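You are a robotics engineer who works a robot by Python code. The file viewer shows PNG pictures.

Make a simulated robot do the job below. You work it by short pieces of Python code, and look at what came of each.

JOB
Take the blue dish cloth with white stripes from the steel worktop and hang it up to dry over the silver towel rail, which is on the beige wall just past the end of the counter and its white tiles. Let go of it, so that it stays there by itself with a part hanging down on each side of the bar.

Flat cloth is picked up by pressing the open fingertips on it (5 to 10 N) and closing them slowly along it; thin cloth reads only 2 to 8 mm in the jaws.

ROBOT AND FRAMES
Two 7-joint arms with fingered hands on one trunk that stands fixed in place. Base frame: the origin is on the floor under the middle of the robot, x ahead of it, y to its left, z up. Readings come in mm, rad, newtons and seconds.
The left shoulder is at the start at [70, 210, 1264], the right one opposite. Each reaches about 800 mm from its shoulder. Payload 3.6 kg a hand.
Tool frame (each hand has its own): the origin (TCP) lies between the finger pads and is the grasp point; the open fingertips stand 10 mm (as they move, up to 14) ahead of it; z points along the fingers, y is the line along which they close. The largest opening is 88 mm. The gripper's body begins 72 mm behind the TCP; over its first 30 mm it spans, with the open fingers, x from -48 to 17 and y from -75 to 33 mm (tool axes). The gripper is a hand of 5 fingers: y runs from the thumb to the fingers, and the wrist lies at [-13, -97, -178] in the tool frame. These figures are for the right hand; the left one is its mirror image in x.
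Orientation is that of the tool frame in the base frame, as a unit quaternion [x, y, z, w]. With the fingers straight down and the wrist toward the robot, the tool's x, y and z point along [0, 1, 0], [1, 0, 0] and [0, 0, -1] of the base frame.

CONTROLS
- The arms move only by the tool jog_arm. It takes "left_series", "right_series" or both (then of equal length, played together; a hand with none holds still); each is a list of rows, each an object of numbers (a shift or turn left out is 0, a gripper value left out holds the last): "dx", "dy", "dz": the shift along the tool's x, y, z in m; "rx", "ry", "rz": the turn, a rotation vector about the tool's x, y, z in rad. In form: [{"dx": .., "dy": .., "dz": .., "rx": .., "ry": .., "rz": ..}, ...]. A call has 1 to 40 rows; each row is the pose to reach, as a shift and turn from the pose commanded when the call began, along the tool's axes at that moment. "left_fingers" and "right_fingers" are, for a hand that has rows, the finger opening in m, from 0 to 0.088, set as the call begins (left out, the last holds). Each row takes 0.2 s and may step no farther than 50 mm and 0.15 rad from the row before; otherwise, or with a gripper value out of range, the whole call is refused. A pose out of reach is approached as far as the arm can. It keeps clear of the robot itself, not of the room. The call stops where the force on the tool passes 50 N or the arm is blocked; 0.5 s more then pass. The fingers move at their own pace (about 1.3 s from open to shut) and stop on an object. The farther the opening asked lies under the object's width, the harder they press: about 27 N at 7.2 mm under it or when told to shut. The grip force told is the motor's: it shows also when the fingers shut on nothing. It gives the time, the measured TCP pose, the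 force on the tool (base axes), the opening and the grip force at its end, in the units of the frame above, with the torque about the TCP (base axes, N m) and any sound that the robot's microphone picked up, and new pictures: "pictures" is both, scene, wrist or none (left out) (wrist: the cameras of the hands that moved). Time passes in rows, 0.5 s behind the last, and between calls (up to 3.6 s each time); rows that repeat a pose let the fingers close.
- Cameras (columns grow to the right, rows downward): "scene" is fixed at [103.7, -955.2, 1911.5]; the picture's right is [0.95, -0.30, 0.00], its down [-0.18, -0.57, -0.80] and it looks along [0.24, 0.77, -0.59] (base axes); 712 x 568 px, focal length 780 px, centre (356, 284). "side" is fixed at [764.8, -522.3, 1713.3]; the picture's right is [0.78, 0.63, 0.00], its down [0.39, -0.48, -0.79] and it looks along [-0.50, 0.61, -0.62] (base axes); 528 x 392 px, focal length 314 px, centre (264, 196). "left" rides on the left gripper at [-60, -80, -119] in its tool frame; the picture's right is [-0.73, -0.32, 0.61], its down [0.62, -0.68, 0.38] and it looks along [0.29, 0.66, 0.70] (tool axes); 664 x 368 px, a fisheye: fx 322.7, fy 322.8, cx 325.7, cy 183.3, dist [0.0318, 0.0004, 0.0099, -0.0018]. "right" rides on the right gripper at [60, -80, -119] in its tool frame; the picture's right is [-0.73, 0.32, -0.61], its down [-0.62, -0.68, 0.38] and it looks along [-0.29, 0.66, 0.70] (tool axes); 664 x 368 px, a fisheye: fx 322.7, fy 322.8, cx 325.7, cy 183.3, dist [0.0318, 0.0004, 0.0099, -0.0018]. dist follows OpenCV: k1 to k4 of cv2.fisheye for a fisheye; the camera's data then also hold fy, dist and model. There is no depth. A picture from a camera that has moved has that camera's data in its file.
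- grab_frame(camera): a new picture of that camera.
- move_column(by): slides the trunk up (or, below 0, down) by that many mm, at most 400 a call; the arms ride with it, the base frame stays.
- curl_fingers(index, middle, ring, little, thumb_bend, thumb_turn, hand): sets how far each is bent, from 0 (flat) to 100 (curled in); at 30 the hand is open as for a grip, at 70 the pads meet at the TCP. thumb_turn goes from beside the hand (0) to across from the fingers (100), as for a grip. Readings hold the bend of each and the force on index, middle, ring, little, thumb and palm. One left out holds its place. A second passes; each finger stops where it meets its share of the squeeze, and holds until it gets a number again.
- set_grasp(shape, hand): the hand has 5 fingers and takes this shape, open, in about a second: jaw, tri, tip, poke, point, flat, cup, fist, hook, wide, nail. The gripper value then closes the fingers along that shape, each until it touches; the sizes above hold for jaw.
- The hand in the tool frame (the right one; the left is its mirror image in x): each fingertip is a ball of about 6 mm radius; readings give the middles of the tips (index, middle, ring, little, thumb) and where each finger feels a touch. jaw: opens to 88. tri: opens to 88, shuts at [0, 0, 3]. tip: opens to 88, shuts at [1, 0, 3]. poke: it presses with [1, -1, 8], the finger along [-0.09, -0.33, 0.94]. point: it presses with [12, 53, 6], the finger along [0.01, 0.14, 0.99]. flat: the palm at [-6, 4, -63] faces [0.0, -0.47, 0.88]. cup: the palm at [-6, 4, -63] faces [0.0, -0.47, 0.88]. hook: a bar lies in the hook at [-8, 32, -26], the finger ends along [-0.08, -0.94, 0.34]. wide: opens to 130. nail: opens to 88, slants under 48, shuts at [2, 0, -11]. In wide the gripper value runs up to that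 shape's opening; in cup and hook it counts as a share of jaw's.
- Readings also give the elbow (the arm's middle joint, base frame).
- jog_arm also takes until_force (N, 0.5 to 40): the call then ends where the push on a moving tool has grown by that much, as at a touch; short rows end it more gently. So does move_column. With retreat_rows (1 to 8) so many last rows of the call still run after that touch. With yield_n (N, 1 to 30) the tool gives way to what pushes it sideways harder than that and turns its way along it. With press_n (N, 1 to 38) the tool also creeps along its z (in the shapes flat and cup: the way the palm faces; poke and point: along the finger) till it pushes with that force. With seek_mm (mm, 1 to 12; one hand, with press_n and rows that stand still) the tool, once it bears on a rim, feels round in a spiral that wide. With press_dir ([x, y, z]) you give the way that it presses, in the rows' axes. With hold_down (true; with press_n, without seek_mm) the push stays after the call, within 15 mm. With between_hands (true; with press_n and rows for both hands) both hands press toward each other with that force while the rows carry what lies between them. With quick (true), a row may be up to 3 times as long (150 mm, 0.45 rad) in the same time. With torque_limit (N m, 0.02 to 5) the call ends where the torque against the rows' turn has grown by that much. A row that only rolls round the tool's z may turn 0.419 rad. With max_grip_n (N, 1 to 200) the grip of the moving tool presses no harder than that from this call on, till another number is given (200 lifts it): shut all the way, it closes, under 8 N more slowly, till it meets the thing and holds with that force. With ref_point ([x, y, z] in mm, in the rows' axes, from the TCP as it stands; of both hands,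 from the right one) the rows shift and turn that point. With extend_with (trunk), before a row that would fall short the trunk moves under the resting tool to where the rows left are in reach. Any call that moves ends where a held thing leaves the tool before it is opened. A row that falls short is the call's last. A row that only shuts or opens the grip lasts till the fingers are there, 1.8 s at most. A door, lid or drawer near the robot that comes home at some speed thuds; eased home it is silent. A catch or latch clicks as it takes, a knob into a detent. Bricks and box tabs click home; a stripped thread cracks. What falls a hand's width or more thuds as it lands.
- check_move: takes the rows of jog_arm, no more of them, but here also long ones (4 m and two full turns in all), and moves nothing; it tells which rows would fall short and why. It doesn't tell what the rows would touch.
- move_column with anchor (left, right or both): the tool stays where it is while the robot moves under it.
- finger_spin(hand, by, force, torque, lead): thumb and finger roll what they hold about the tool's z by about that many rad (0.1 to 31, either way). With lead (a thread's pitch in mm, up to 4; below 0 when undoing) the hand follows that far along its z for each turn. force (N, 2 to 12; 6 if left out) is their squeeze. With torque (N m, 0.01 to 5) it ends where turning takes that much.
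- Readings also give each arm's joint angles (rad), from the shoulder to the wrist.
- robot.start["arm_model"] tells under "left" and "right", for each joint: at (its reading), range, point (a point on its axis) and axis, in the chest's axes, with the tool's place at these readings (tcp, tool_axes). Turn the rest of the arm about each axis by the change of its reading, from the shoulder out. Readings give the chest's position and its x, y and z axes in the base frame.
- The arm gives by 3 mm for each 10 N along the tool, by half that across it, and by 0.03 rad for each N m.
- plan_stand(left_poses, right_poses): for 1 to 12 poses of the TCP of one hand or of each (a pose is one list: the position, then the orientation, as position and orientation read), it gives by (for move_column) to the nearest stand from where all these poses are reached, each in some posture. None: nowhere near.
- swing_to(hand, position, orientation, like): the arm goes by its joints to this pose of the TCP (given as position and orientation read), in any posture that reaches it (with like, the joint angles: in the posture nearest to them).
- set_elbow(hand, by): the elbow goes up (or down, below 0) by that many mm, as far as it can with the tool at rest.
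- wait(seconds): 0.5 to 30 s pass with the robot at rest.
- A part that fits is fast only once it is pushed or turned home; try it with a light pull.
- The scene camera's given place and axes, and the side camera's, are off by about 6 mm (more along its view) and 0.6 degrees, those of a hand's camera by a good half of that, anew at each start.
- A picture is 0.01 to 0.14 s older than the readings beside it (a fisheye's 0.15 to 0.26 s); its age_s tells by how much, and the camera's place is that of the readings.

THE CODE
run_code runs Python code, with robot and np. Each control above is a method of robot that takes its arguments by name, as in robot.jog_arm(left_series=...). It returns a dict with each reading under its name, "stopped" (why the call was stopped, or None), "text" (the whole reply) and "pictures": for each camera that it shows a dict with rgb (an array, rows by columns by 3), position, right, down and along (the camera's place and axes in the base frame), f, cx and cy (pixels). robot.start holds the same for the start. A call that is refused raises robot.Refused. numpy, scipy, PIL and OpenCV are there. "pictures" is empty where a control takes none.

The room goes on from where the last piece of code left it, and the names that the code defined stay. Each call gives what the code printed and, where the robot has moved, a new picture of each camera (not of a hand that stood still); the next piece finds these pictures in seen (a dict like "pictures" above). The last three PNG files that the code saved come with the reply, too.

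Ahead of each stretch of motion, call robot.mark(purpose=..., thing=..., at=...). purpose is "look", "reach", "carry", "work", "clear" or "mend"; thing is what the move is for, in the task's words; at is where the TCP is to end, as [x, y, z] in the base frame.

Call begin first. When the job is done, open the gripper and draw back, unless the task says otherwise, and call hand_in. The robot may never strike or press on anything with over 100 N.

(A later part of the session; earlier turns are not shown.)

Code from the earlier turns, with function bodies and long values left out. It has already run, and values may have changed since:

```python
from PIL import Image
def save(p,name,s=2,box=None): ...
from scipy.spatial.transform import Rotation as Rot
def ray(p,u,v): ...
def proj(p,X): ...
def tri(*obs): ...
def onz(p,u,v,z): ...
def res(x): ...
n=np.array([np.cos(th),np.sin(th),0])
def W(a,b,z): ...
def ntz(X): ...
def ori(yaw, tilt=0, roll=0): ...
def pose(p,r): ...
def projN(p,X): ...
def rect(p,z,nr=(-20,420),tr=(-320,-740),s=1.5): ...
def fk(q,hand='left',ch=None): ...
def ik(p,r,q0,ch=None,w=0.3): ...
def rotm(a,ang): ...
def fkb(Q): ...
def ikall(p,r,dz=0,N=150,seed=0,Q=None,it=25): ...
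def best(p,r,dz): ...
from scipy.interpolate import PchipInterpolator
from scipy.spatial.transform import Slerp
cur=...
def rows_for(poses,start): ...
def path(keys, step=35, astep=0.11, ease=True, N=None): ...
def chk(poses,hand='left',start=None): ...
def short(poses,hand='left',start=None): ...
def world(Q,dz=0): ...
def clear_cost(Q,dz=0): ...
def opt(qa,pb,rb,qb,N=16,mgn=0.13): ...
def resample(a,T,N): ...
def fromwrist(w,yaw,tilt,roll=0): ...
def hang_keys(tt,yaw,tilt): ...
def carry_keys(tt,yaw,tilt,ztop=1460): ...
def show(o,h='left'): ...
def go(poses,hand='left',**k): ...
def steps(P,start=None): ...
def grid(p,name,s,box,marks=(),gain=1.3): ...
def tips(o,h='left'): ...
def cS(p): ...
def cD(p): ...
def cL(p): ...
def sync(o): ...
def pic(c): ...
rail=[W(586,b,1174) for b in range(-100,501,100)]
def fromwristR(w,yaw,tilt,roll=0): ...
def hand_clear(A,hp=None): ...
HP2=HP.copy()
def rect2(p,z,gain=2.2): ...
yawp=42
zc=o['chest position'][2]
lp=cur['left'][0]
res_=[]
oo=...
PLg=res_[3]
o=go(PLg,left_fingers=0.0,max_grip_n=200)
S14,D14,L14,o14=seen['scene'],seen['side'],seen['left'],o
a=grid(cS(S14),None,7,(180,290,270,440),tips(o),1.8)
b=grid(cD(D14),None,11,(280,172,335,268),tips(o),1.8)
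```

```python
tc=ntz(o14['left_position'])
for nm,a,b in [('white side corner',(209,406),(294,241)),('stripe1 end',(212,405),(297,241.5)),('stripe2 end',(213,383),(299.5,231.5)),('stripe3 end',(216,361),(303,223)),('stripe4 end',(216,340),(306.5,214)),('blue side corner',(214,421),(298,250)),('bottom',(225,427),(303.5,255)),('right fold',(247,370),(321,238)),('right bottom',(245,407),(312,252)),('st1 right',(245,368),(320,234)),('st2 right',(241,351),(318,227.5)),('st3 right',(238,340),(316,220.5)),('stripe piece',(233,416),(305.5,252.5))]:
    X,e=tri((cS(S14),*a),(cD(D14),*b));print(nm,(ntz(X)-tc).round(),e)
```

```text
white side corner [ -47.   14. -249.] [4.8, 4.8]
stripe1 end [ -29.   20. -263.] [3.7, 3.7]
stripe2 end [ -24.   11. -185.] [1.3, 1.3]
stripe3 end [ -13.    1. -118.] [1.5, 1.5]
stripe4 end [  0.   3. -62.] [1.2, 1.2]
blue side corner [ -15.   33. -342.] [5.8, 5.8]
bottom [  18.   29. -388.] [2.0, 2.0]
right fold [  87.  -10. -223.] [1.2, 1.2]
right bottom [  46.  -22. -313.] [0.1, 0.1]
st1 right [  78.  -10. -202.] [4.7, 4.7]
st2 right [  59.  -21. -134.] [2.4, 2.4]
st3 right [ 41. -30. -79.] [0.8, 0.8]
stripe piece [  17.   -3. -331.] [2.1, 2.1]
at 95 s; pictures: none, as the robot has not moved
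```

```python
def ori2(psi,alpha,beta):
    ax=np.array([np.sin(np.radians(alpha)),-np.cos(np.radians(alpha)),0])
    return Rot.from_rotvec(ax*np.radians(beta))*ori(psi)
print(np.allclose(ori2(30,30,38).as_matrix(),ori(30,38).as_matrix()))
HP3=np.array([[-6,12,8],[0,20,6],[28,4,5],[42,6,-8],[46,25,-35],[48,33,-72],[-17,33,-72],[0,35,-40],[-75,-80,-119],[58,-97,-178],[48,-75,-102],[48,10,-102.]])
for psi in (-35,-50):
  for al,be in ((45,35),(45,55),(20,40),(20,60),(0,45),(0,65),(-15,60)):
    r=ori2(psi,al,be);ext=(r.apply(HP3)@n).max()
    s=''
    for tt in (60,130,200):
        s+=' | '+' '.join('%5.2f/%5.2f'%tuple(best(p,r,130)) for p in (W(606,tt,1580),W(490,tt,1520)))
    print(psi,al,be,'ext',round(ext),s)
```

```text
True
-35 45 35 ext 30  |  0.03/ 0.28 -1.00/ 0.27 | -1.00/ 0.16 -1.00/ 0.17 | -1.00/ 0.14 -1.00/ 0.02
-35 45 55 ext 20  |  0.02/ 0.43 -1.00/ 0.12 |  0.00/ 0.38 -1.00/ 0.21 | -1.00/ 0.25 -1.00/ 0.15
-35 20 40 ext 30  | -1.00/ 0.41  0.01/ 0.30 | -1.00/ 0.32 -1.00/ 0.24 | -1.00/ 0.18 -1.00/ 0.09
-35 20 60 ext 21  |  0.27/ 0.55  0.10/ 0.10 |  0.17/ 0.47  0.20/ 0.24 |  0.07/ 0.35  0.12/ 0.19
-35 0 45 ext 33  |  0.13/ 0.49  0.17/ 0.30 | -1.00/ 0.35  0.08/ 0.28 | -1.00/ 0.13 -1.00/ 0.15
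-35 0 65 ext 26  |  0.44/ 0.63  0.16/ 0.16 |  0.31/ 0.52  0.32/ 0.29 |  0.15/ 0.35  0.21/ 0.20
-35 -15 60 ext 34  |  0.41/ 0.60  0.27/ 0.27 |  0.21/ 0.43  0.30/ 0.29 |  0.00/ 0.22  0.11/ 0.17
-50 45 35 ext 29  | -1.00/ 0.14 -1.00/ 0.18 | -1.00/ 0.11 -1.00/ 0.10 | -1.00/ 0.02 -1.00/ 0.01
-50 45 55 ext 20  |  0.03/ 0.35 -1.00/ 0.21 |  0.00/ 0.27 -1.00/ 0.20 | -1.00/ 0.22 -1.00/ 0.08
-50 20 40 ext 28  | -1.00/ 0.29 -1.00/ 0.30 | -1.00/ 0.19 -1.00/ 0.17 | -1.00/ 0.05 -1.00/ 0.06
-50 20 60 ext 19  |  0.12/ 0.48  0.18/ 0.19 |  0.00/ 0.39  0.10/ 0.27 | -1.00/ 0.28  0.02/ 0.14
-50 0 45 ext 30  | -1.00/ 0.29  0.12/ 0.35 | -1.00/ 0.20  0.00/ 0.20 | -1.00/-1.00 -1.00/ 0.07
-50 0 65 ext 22  |  0.32/ 0.56  0.25/ 0.25 |  0.19/ 0.40  0.24/ 0.26 |  0.00/ 0.20  0.01/ 0.15
-50 -15 60 ext 31  |  0.27/ 0.47  0.36/ 0.36 |  0.09/ 0.25  0.18/ 0.26 | -1.00/ 0.02  0.00/ 0.11
at 95 s; pictures: none, as the robot has not moved
```

```python
def blend(a,b,N):
    w=np.ones(N)
    if N>=5: w[0]=w[-1]=0.35;w[1]=w[-2]=0.75
    u=np.minimum(np.cumsum(w)/w.sum(),1);sl=Slerp([0,1],Rot.concatenate([a[1],b[1]]))
    return [(a[0]+(b[0]-a[0])*x,sl(x)) for x in u]
zc=o['chest position'][2]
r1=ori2(-45,15,55)
P=blend(cur['left'],(W(495,150,zc+195),r1),16)
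s=short(P+[(W(606,150,zc+195),r1),(W(580,150,zc+150),r1),(W(450,150,zc+130),r1)]);print(steps(P),s,hand_clear(P,HP3))
if 'every row' in s:
    robot.mark(purpose='mend',thing='blue dish cloth with white stripes',at=[float(x) for x in W(495,150,1580)])
    o=go(P)
    S15,D15,o15=pic('scene'),pic('side'),o
    a=grid(cS(S15),None,6,(190,280,300,455),tips(o),1.8);b=grid(cD(D15),None,11,(280,172,340,268),tips(o),1.8)
    Image.fromarray(np.hstack([a[:1050],b[:1050]])).save('a.png')
```

```text
(np.float64(3.8), 0.09) every row is in reach (522, 321)
stopped None t 102.5 ntz [495.1 152.  781.7] F [0.0, -1.3, -0.2] w 0.0 g 26.8 ff [0.1, 0.1, 0.1, 0.0, 0.0, 0.0]
 q [1.794, 2.14, -0.667, 1.948, 2.32, -1.279, -0.967] elbow [-82.2, 478.2, 594.7] chest [-1.2, 0.0, 606.1] tips [[0.4, 14.6, 4.3], [7.2, -10.5, -2.7], [22.4, -0.2, 0.4], [36.5, 2.2, -10.6], [-5.7, 7.7, -2.9]]
at 103 s; pictures: scene, left, side, a.png
```

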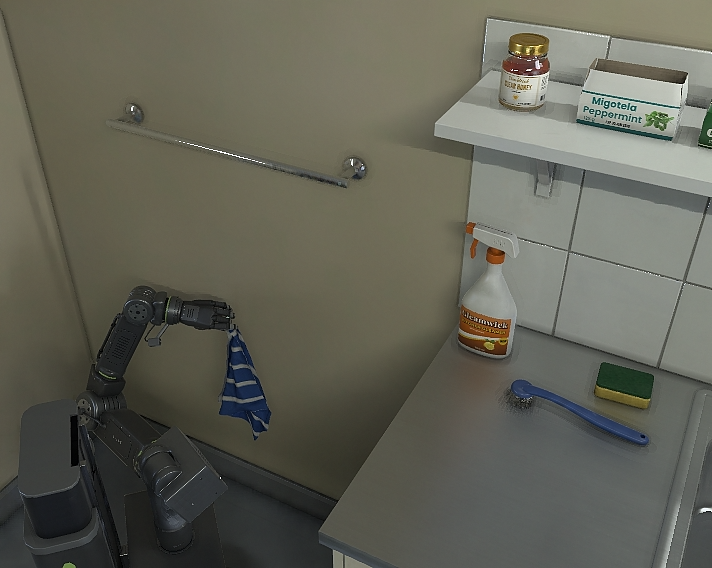

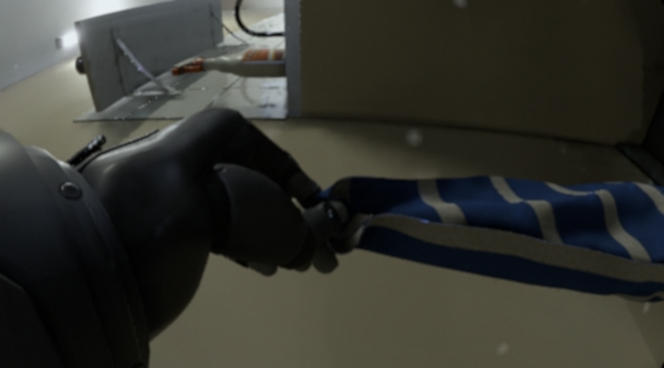

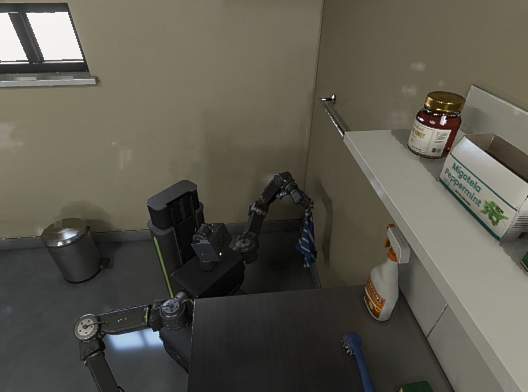

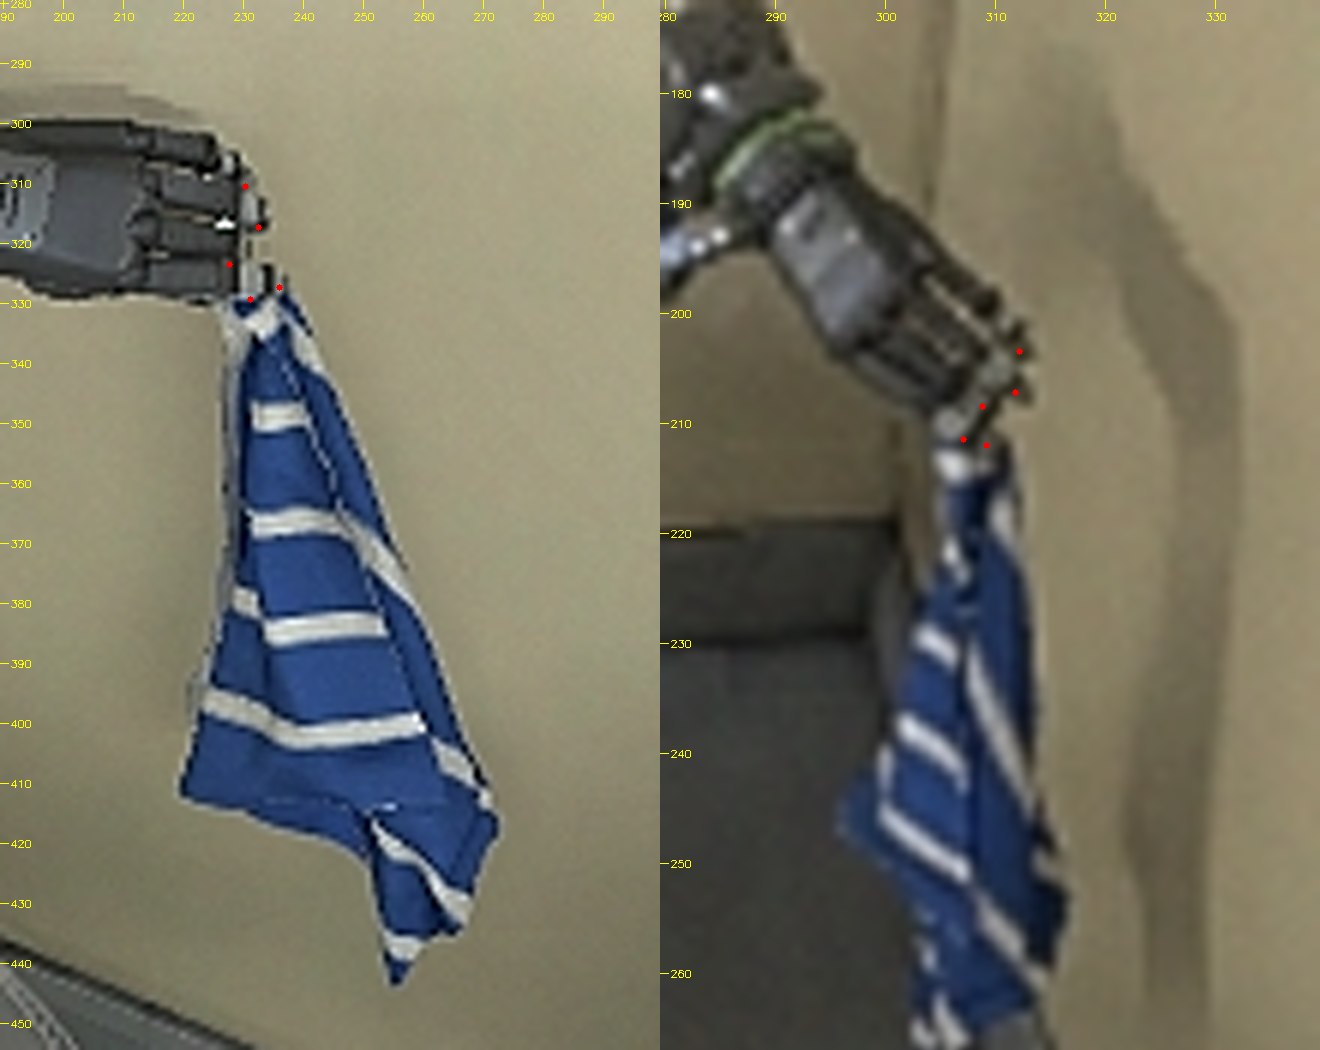

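```python
print(o['trunk travel left (down, up)'])
o=robot.move_column(by=400);show(o)
up=min(395,o['trunk travel left (down, up)'][1]-2)
o=robot.move_column(by=up);show(o);sync(o)
S16,D16,L16,o16=pic('scene'),pic('side'),pic('left'),o
a=grid(cS(S16),None,6,(150,0,280,175),list(tips(o))+rail,1.5);b=grid(cD(D16),None,7,(290,0,380,150),list(tips(o))+rail,1.5)
Image.fromarray(np.hstack([a[:1050],b[:1050]])).save('a.png')
```

```text
[-120.0, 820.0]
stopped None t 112.2 ntz [ 495.2  151.7 1180.1] F [0.2, -0.3, 0.7] w 0.0 g 26.7 ff [0.1, 0.0, 0.0, 0.1, 0.0, 0.1]
 q [1.782, 2.138, -0.654, 1.943, 2.321, -1.279, -0.967] elbow [-84.2, 480.2, 995.9] chest [0.0, -0.3, 1003.3] tips [[0.5, 13.8, 2.8], [7.2, -10.5, -2.7], [22.4, -0.2, 0.4], [36.5, 2.2, -10.6], [-5.7, 7.7, -2.9]]
stopped None t 117.5 ntz [ 494.9  152.9 1575. ] F [-0.2, 0.7, -0.3] w 0.0 g 26.9 ff [0.0, 0.0, 0.1, 0.1, 0.1, 0.0]
 q [1.805, 2.143, -0.677, 1.953, 2.318, -1.279, -0.969] elbow [-85.2, 480.1, 1386.4] chest [-0.2, 0.3, 1401.7] tips [[0.5, 13.8, 2.8], [7.2, -10.5, -2.7], [22.4, -0.2, 0.4], [36.5, 2.2, -10.6], [-5.7, 7.7, -2.9]]
at 118 s; pictures: scene, right, left, side, a.png
```

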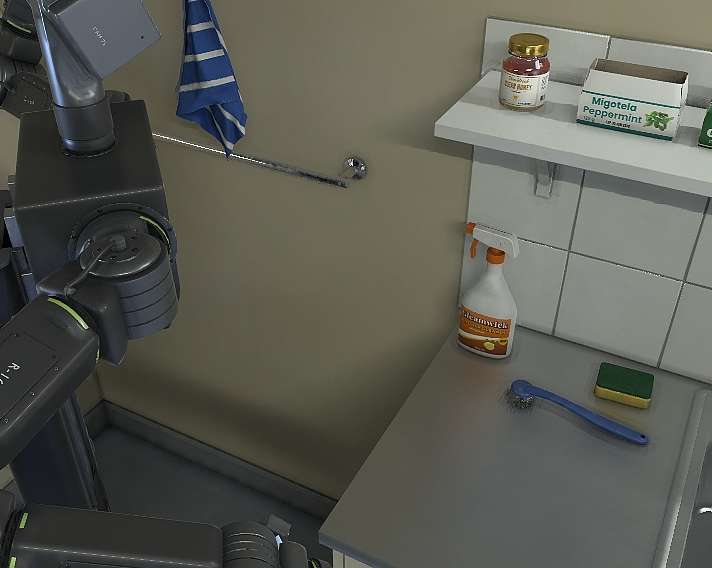

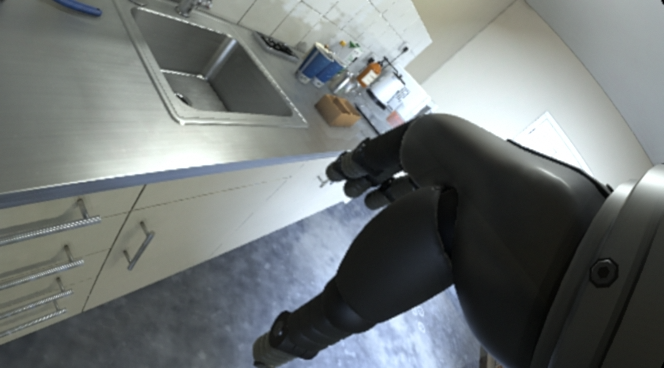

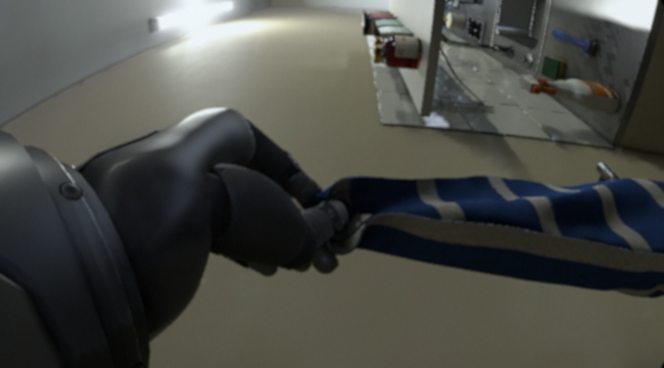

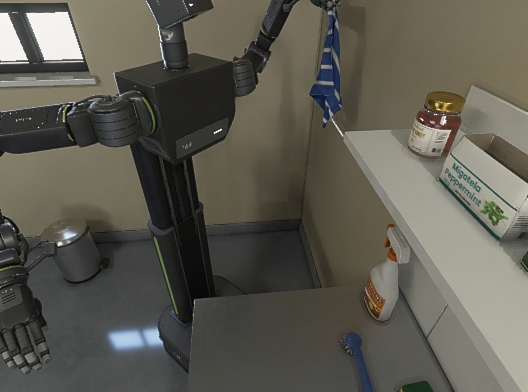

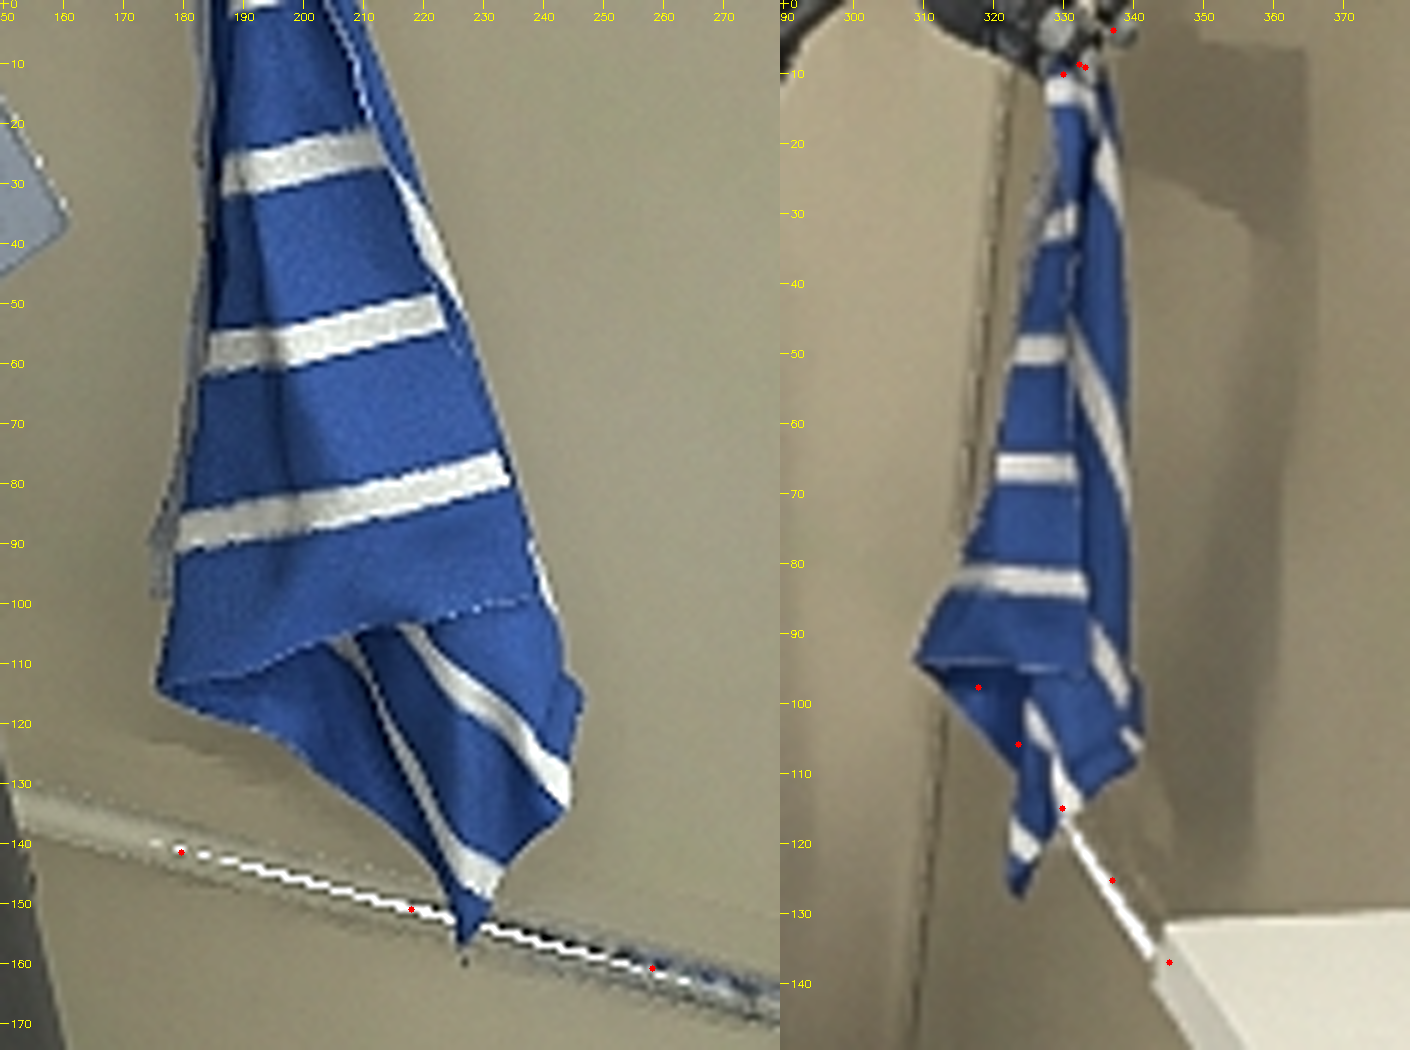

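```python
def rel(p,oo): q=dict(p);q['position']=np.array(p['position'])-np.array(oo['left_position']);return q
V=[rel(cS(S16),o16),rel(cD(D16),o16),rel(cS(S15),o15),rel(cD(D15),o15)]
for nm,uv in [('tip',[(227,159),(323.5,128),(255.5,444),None]),('left fold',[(175.5,114),(308.5,94),(219,412),(295.5,246)]),('blue side corner',[(239,99),(333.5,95.5),(263,413),None]),('st1 end',[(234,77.5),(333,83),(260,399.5),(307.5,251)]),('st2 end',[(223,51),(331.5,66.5),(253.5,383.5),(307,242.5)]),('st3 end',[(212.5,24),(330.5,49.5),(246,365.5),(306.5,231)]),('st1 left',[(179,88),(315,82),(223,396),(299.5,245)]),('right bottom',[(244,133),(331,115),(266,434),None]),('right fold',[(247,114),(341,107),(272,416),None]),('white side corner',[(176,99),None,(221,395),(300,240)])]:
    X,e=tri(*[(v,*x) for v,x in zip(V,uv) if x]);print(nm,ntz(X).round(),e)
g=np.arange(.5,300);Aa,Bb=np.meshgrid(g,g)
for ex in ((30,30),(30,45),(40,50),(50,50),(20,45)):
    rr_=np.hypot(Aa-ex[0],Bb-ex[1]);rm=np.median(rr_);print(ex,'median r',rm.round(),'side edge b',(ex[1]+np.sqrt(rm**2-ex[0]**2)).round(),'tip r',np.hypot(300-ex[0],300-ex[1]).round())
```

```text
tip [   6.  -36. -368.] [5.8, 4.1, 8.8]
left fold [ -35.   40. -267.] [1.8, 3.0, 5.4, 3.5]
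blue side corner [  10.  -72. -238.] [6.7, 8.0, 14.3]
st1 end [   2.  -71. -194.] [6.9, 8.0, 9.8, 4.7]
st2 end [  -3.  -59. -146.] [5.6, 5.5, 7.5, 3.8]
st3 end [ -4. -39. -98.] [7.4, 4.1, 4.1, 6.5]
st1 left [ -22.   25. -223.] [6.5, 1.5, 11.8, 19.3]
right bottom [   7.  -78. -304.] [7.1, 9.6, 16.2]
right fold [  43.  -69. -280.] [3.9, 8.3, 11.5]
white side corner [  -3.   58. -248.] [4.3, 7.9, 4.6]
(30, 30) median r 202.0 side edge b 230.0 tip r 382.0
(30, 45) median r 193.0 side edge b 236.0 tip r 371.0
(40, 50) median r 184.0 side edge b 230.0 tip r 361.0
(50, 50) median r 178.0 side edge b 221.0 tip r 354.0
(20, 45) median r 199.0 side edge b 243.0 tip r 379.0
at 118 s; pictures: none, as the robot has not moved
```

```python
ok=None
for tt,ps,al,be in ((140,-60,3,57),(120,-60,3,57),(120,-58,8,60),(100,-58,8,60)):
    r2=ori2(ps,al,be)
    P=blend(cur['left'],(W(614,tt,1580),r2),9)
    s=short(P+[(W(580,tt,1540),r2),(W(430,tt,1520),r2)]);print(tt,ps,al,be,steps(P),s[:170],hand_clear(P,HP3))
    if 'every row' in s: ok=P;break
if ok:
    robot.mark(purpose='mend',thing='blue dish cloth with white stripes',at=[float(x) for x in W(614,tt,1378)])
    o=go(ok)
    S17,D17,L17,o17=pic('scene'),pic('side'),pic('left'),o
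    a=grid(cS(S17),None,6,(180,0,310,175),list(tips(o))+rail,1.5);b=grid(cD(D17),None,7,(310,0,400,150),list(tips(o))+rail,1.5)
    Image.fromarray(np.hstack([a[:1050],b[:1050]])).save('a.png')
```

```text
140 -60 3 57 (np.float64(16.6), 0.034) every row is in reach (634, 389)
stopped None t 120.8 ntz [ 614.5  139.2 1582.1] F [-0.1, -0.9, -1.6] w 0.0 g 27.3 ff [0.0, 0.0, 0.0, 0.0, 0.0, 0.0]
 q [1.499, 1.85, -0.611, 1.445, 2.417, -1.382, -1.431] elbow [4.6, 509.5, 1427.5] chest [-0.5, 0.6, 1399.9] tips [[0.5, 15.4, 3.0], [7.2, -10.5, -2.7], [22.4, -0.2, 0.4], [36.5, 2.2, -10.6], [-5.7, 7.7, -2.9]]
at 121 s; pictures: scene, left, side, a.png
```

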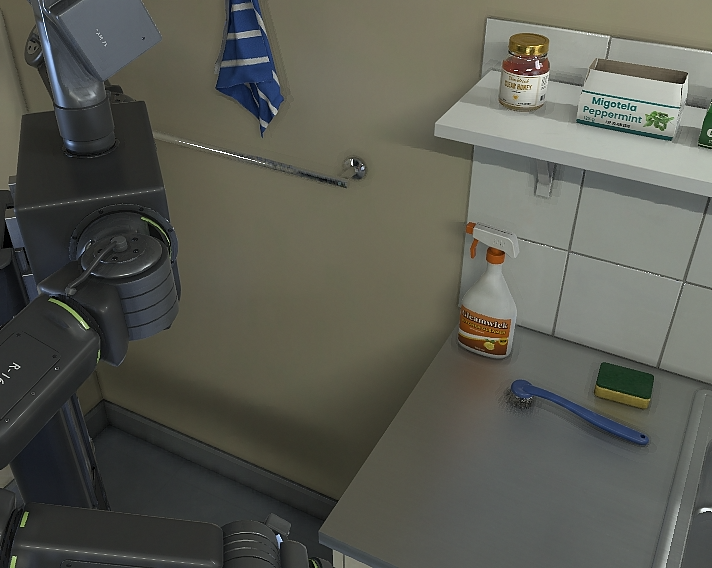

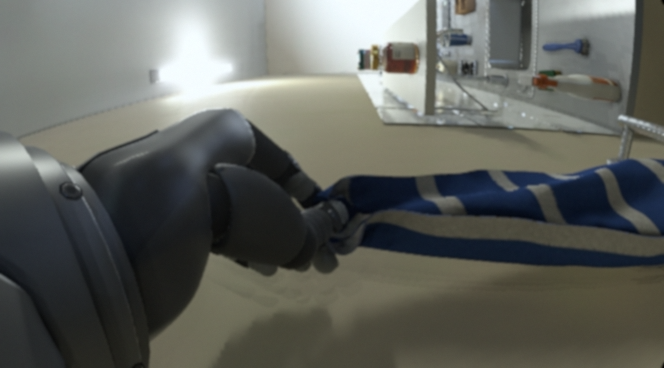

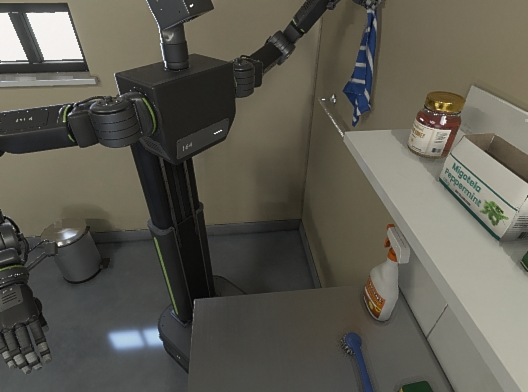

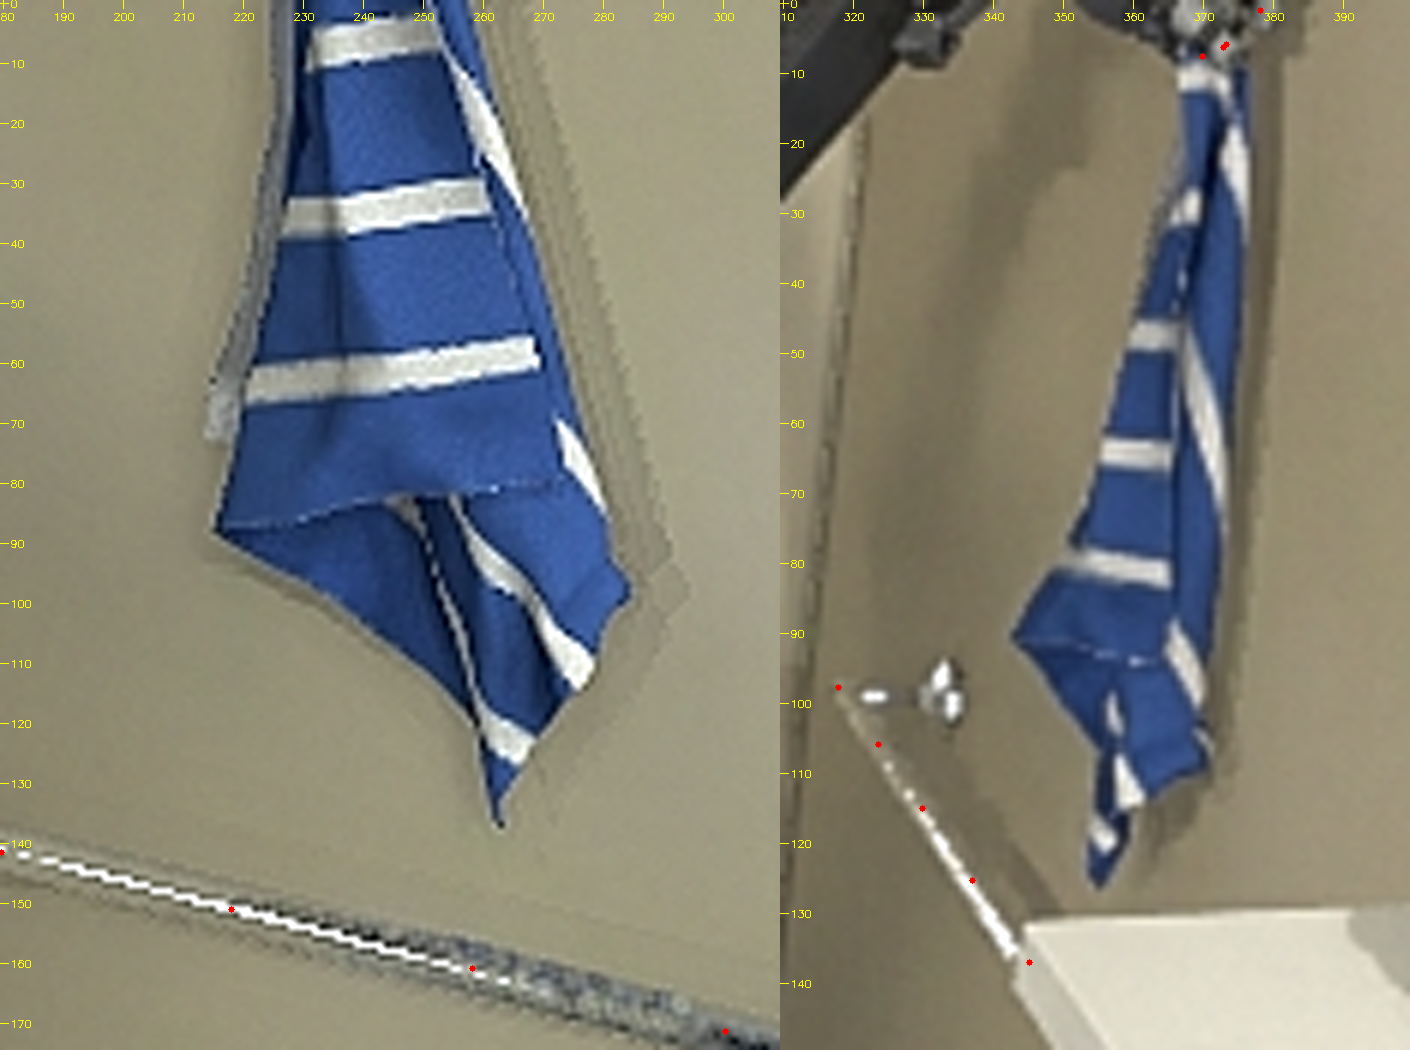

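```python
pts={}
for nm,a,b in [('tip',(263,137),(355,126.5)),('left fold',(215,88),(342.5,90.5)),('blue side corner',(272,80),(365,94.5)),('st1 end',(269,58),(365,81.5)),('st2 end',(260.5,32),(365.5,64.5)),('right fold',(284.5,99),(371,107)),('right bottom',(276,114),(361,115))]:
    X,e=tri((cS(S17),*a),(cD(D17),*b));pts[nm]=ntz(X);print(nm,ntz(X).round(),e)
if pts['tip'][0]>600:
    o=robot.move_column(by=-205);show(o);sync(o)
    S18,D18,L18,o18=pic('scene'),pic('side'),pic('left'),o
    a=grid(cS(S18),None,5,(180,30,330,240),list(tips(o))+rail,1.5);b=grid(cD(D18),None,7,(310,50,400,200),list(tips(o))+rail,1.5)
    Image.fromarray(np.hstack([a[:1050],b[:1050]])).save('a.png')
```

```text
tip [ 620.  107. 1211.] [0.5, 0.5]
left fold [ 580.  185. 1317.] [0.1, 0.1]
blue side corner [ 618.   74. 1341.] [0.4, 0.4]
st1 end [ 607.   70. 1386.] [1.3, 1.3]
st2 end [ 603.   82. 1435.] [1.1, 1.1]
right fold [ 643.   64. 1297.] [3.3, 3.3]
right bottom [ 616.   69. 1272.] [0.1, 0.1]
stopped None t 125.8 ntz [ 613.8  138.2 1377. ] F [-0.2, 0.2, -0.2] w 0.0 g 27.4 ff [0.0, 0.0, 0.1, 0.0, 0.0, 0.0]
 q [1.504, 1.848, -0.616, 1.447, 2.416, -1.382, -1.429] elbow [5.5, 509.4, 1224.7] chest [-0.2, 0.8, 1196.0] tips [[0.5, 15.4, 3.0], [7.2, -10.5, -2.7], [22.4, -0.2, 0.4], [36.5, 2.2, -10.6], [-5.7, 7.7, -2.9]]
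at 126 s; pictures: scene, right, left, side, a.png
```

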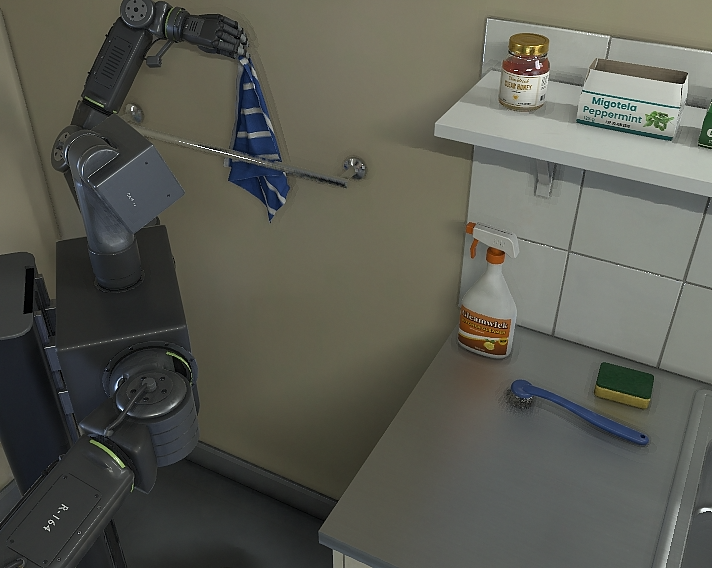

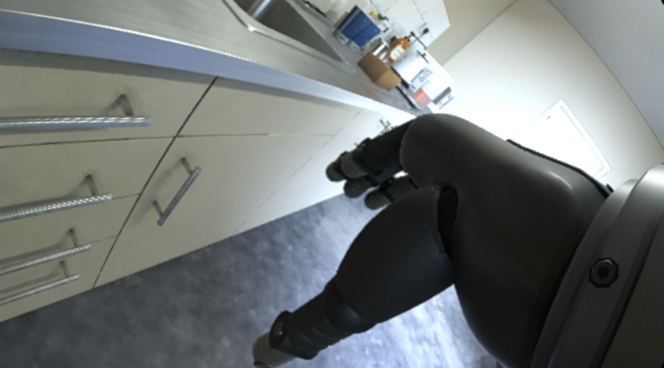

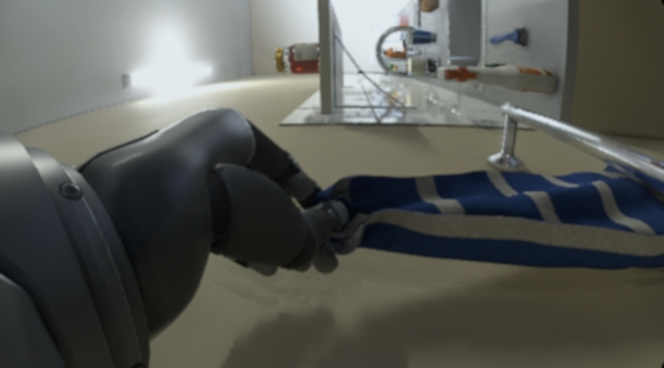

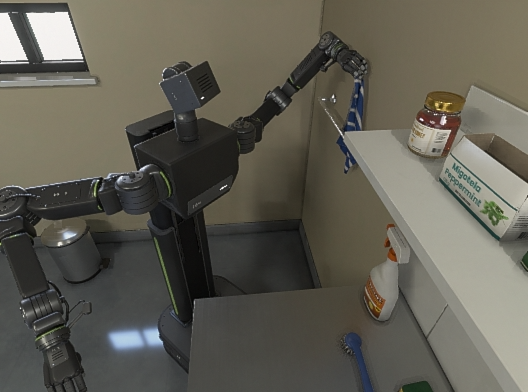

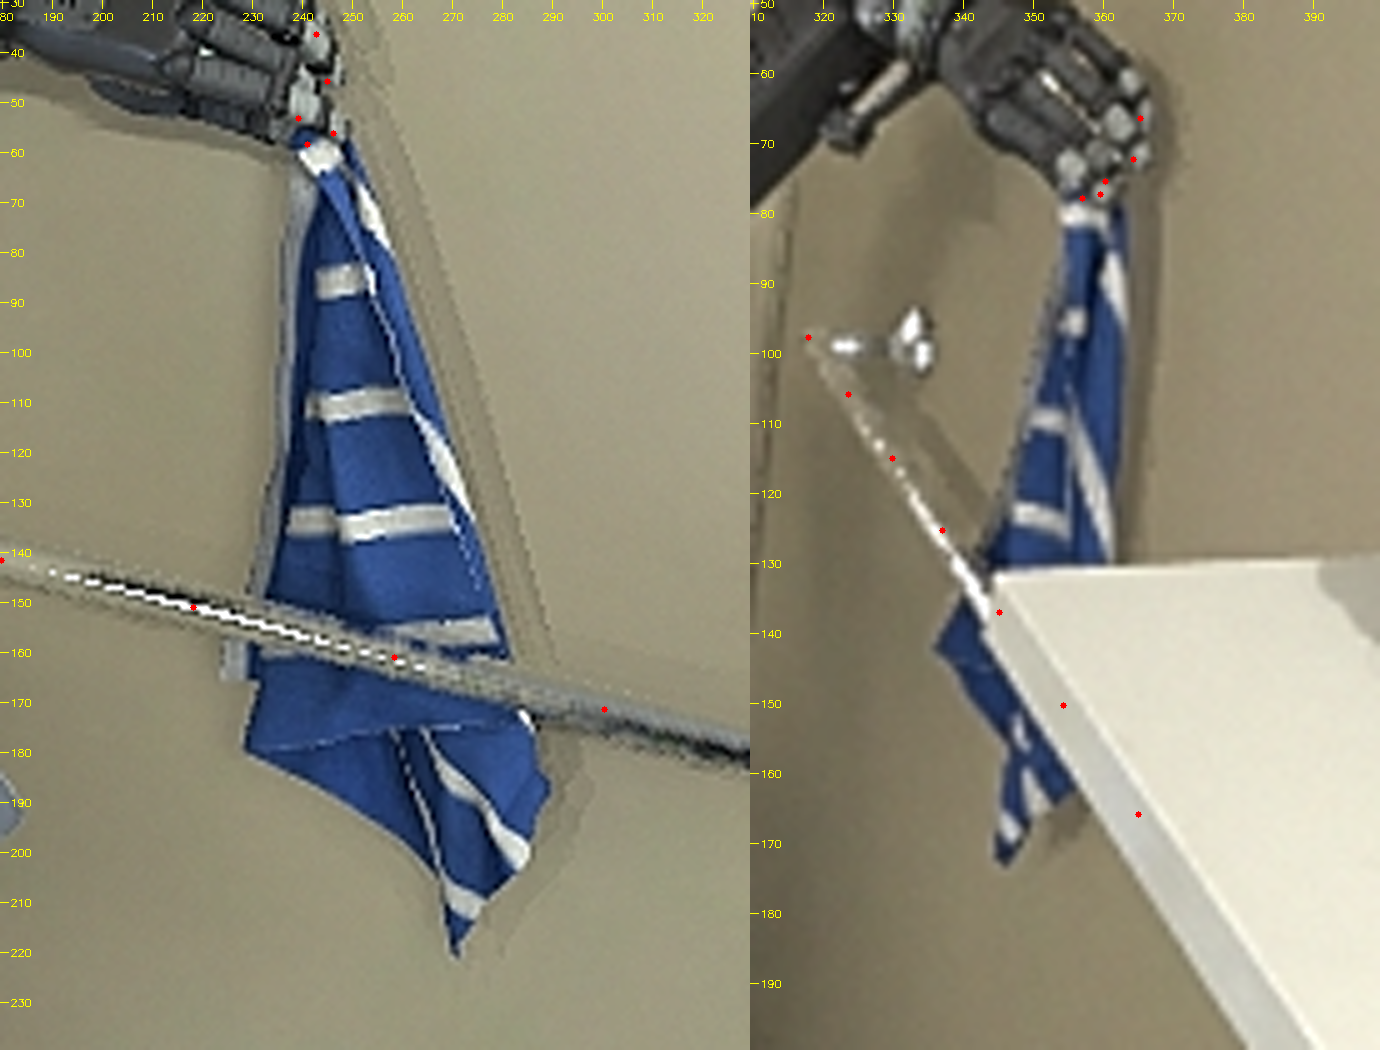

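```python
print('tip now',ntz(tri((cS(S18),271,221),(cD(D18),346,173))[0]).round())
def inv(phi,L0=203,rho=14,sl=0):
    f=np.radians(phi);Lf=L0-rho*f-sl
    return 586+rho*np.cos(f)-Lf*np.sin(f),1174+rho*np.sin(f)+Lf*np.cos(f)
r2=cur['left'][1]
def arcpath(pts,r,N,tt=138):
    K=np.array([cur['left'][0]]+[W(a,tt,z) for a,z in pts]);s=np.r_[0,np.cumsum(np.linalg.norm(np.diff(K,axis=0),axis=1))]
    w=np.ones(N);w[0]=w[-1]=0.35;w[1]=w[-2]=0.75
    return [(p,r) for p in PchipInterpolator(s,K)(np.minimum(np.cumsum(w)/w.sum(),1)*s[-1])]
a1=[inv(f,sl=s_) for f,s_ in ((10,2),(25,4),(40,5),(56,6))];print(np.round(a1))
P=arcpath(a1,r2,14)
for dcol in (190,):
    rest=[(W(a,138,z+dcol),r2) for a,z in ((470,1062),(505,1045),(535,1035),(480,1040),(430,1060))]
    print(steps(P),short(P+rest)[:250])
```

```text
tip now [ 618.  102. 1012.]
[[ 565. 1372.]
 [ 517. 1355.]
 [ 476. 1327.]
 [ 442. 1288.]]
(np.float64(16.8), 0.0) every row is in reach
at 126 s; pictures: scene, side
```

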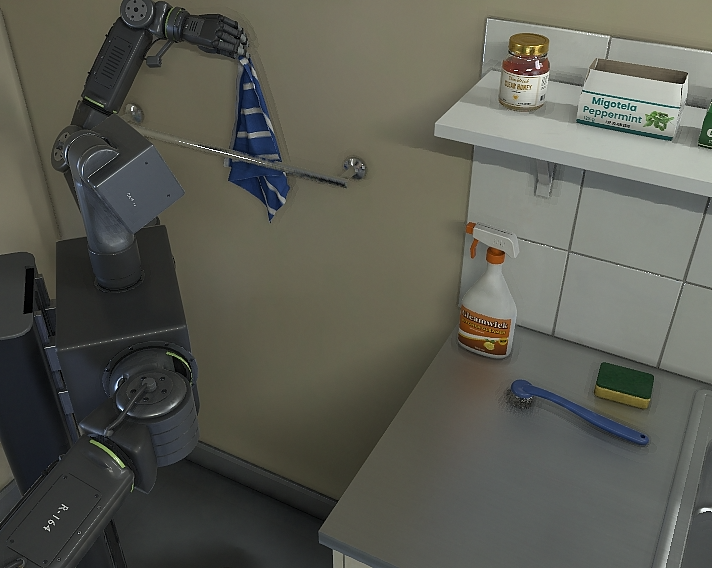

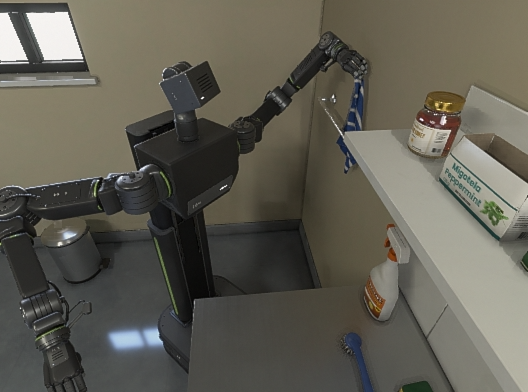

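```python
P=arcpath(a1+[(430,1266)],r2,15)
s=short(P);print(steps(P),s)
if 'every row' in s:
    robot.mark(purpose='mend',thing='blue dish cloth with white stripes',at=[float(x) for x in W(535,138,1035)])
    o=go(P)
    S19,D19=pic('scene'),pic('side')
    o=robot.move_column(by=-150);show(o);sync(o)
    S20,D20,L20,o20=pic('scene'),pic('side'),pic('left'),o
    for nm,s_,d_ in (('a.png',S19,D19),('b.png',S20,D20)):
        a=grid(cS(s_),None,5,(160,90,320,280),rail,1.5);b=grid(cD(d_),None,8,(285,85,375,204),rail,1.5)
        Image.fromarray(np.hstack([a[:950],b[:950]])).save(nm)
```

```text
(np.float64(17.4), 0.0) every row is in reach
stopped None t 130.9 ntz [ 431.7  138.5 1263.3] F [-0.2, 0.7, -0.2] w 0.0 g 27.2 ff [0.1, 0.1, 0.0, 0.0, 0.0, 0.0]
 q [2.089, 2.459, -1.051, 2.244, 2.562, -1.292, -1.318] elbow [-129.5, 421.7, 1102.7] chest [-1.3, -0.3, 1197.4] tips [[0.5, 15.4, 3.0], [7.2, -10.5, -2.7], [22.4, -0.2, 0.4], [36.5, 2.2, -10.6], [-5.7, 7.7, -2.9]]
stopped None t 133.5 ntz [ 431.3  137.7 1114.4] F [0.1, 0.1, -0.2] w 0.0 g 26.9 ff [0.0, 0.1, 0.1, 0.0, 0.0, 0.0]
 q [2.091, 2.454, -1.045, 2.243, 2.56, -1.293, -1.309] elbow [-129.9, 425.4, 948.6] chest [-1.0, 0.8, 1046.4] tips [[0.5, 15.4, 3.0], [7.2, -10.5, -2.7], [22.4, -0.2, 0.4], [36.5, 2.2, -10.6], [-5.7, 7.7, -2.9]]
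at 134 s; pictures: scene, right, left, side, a.png, b.png
```

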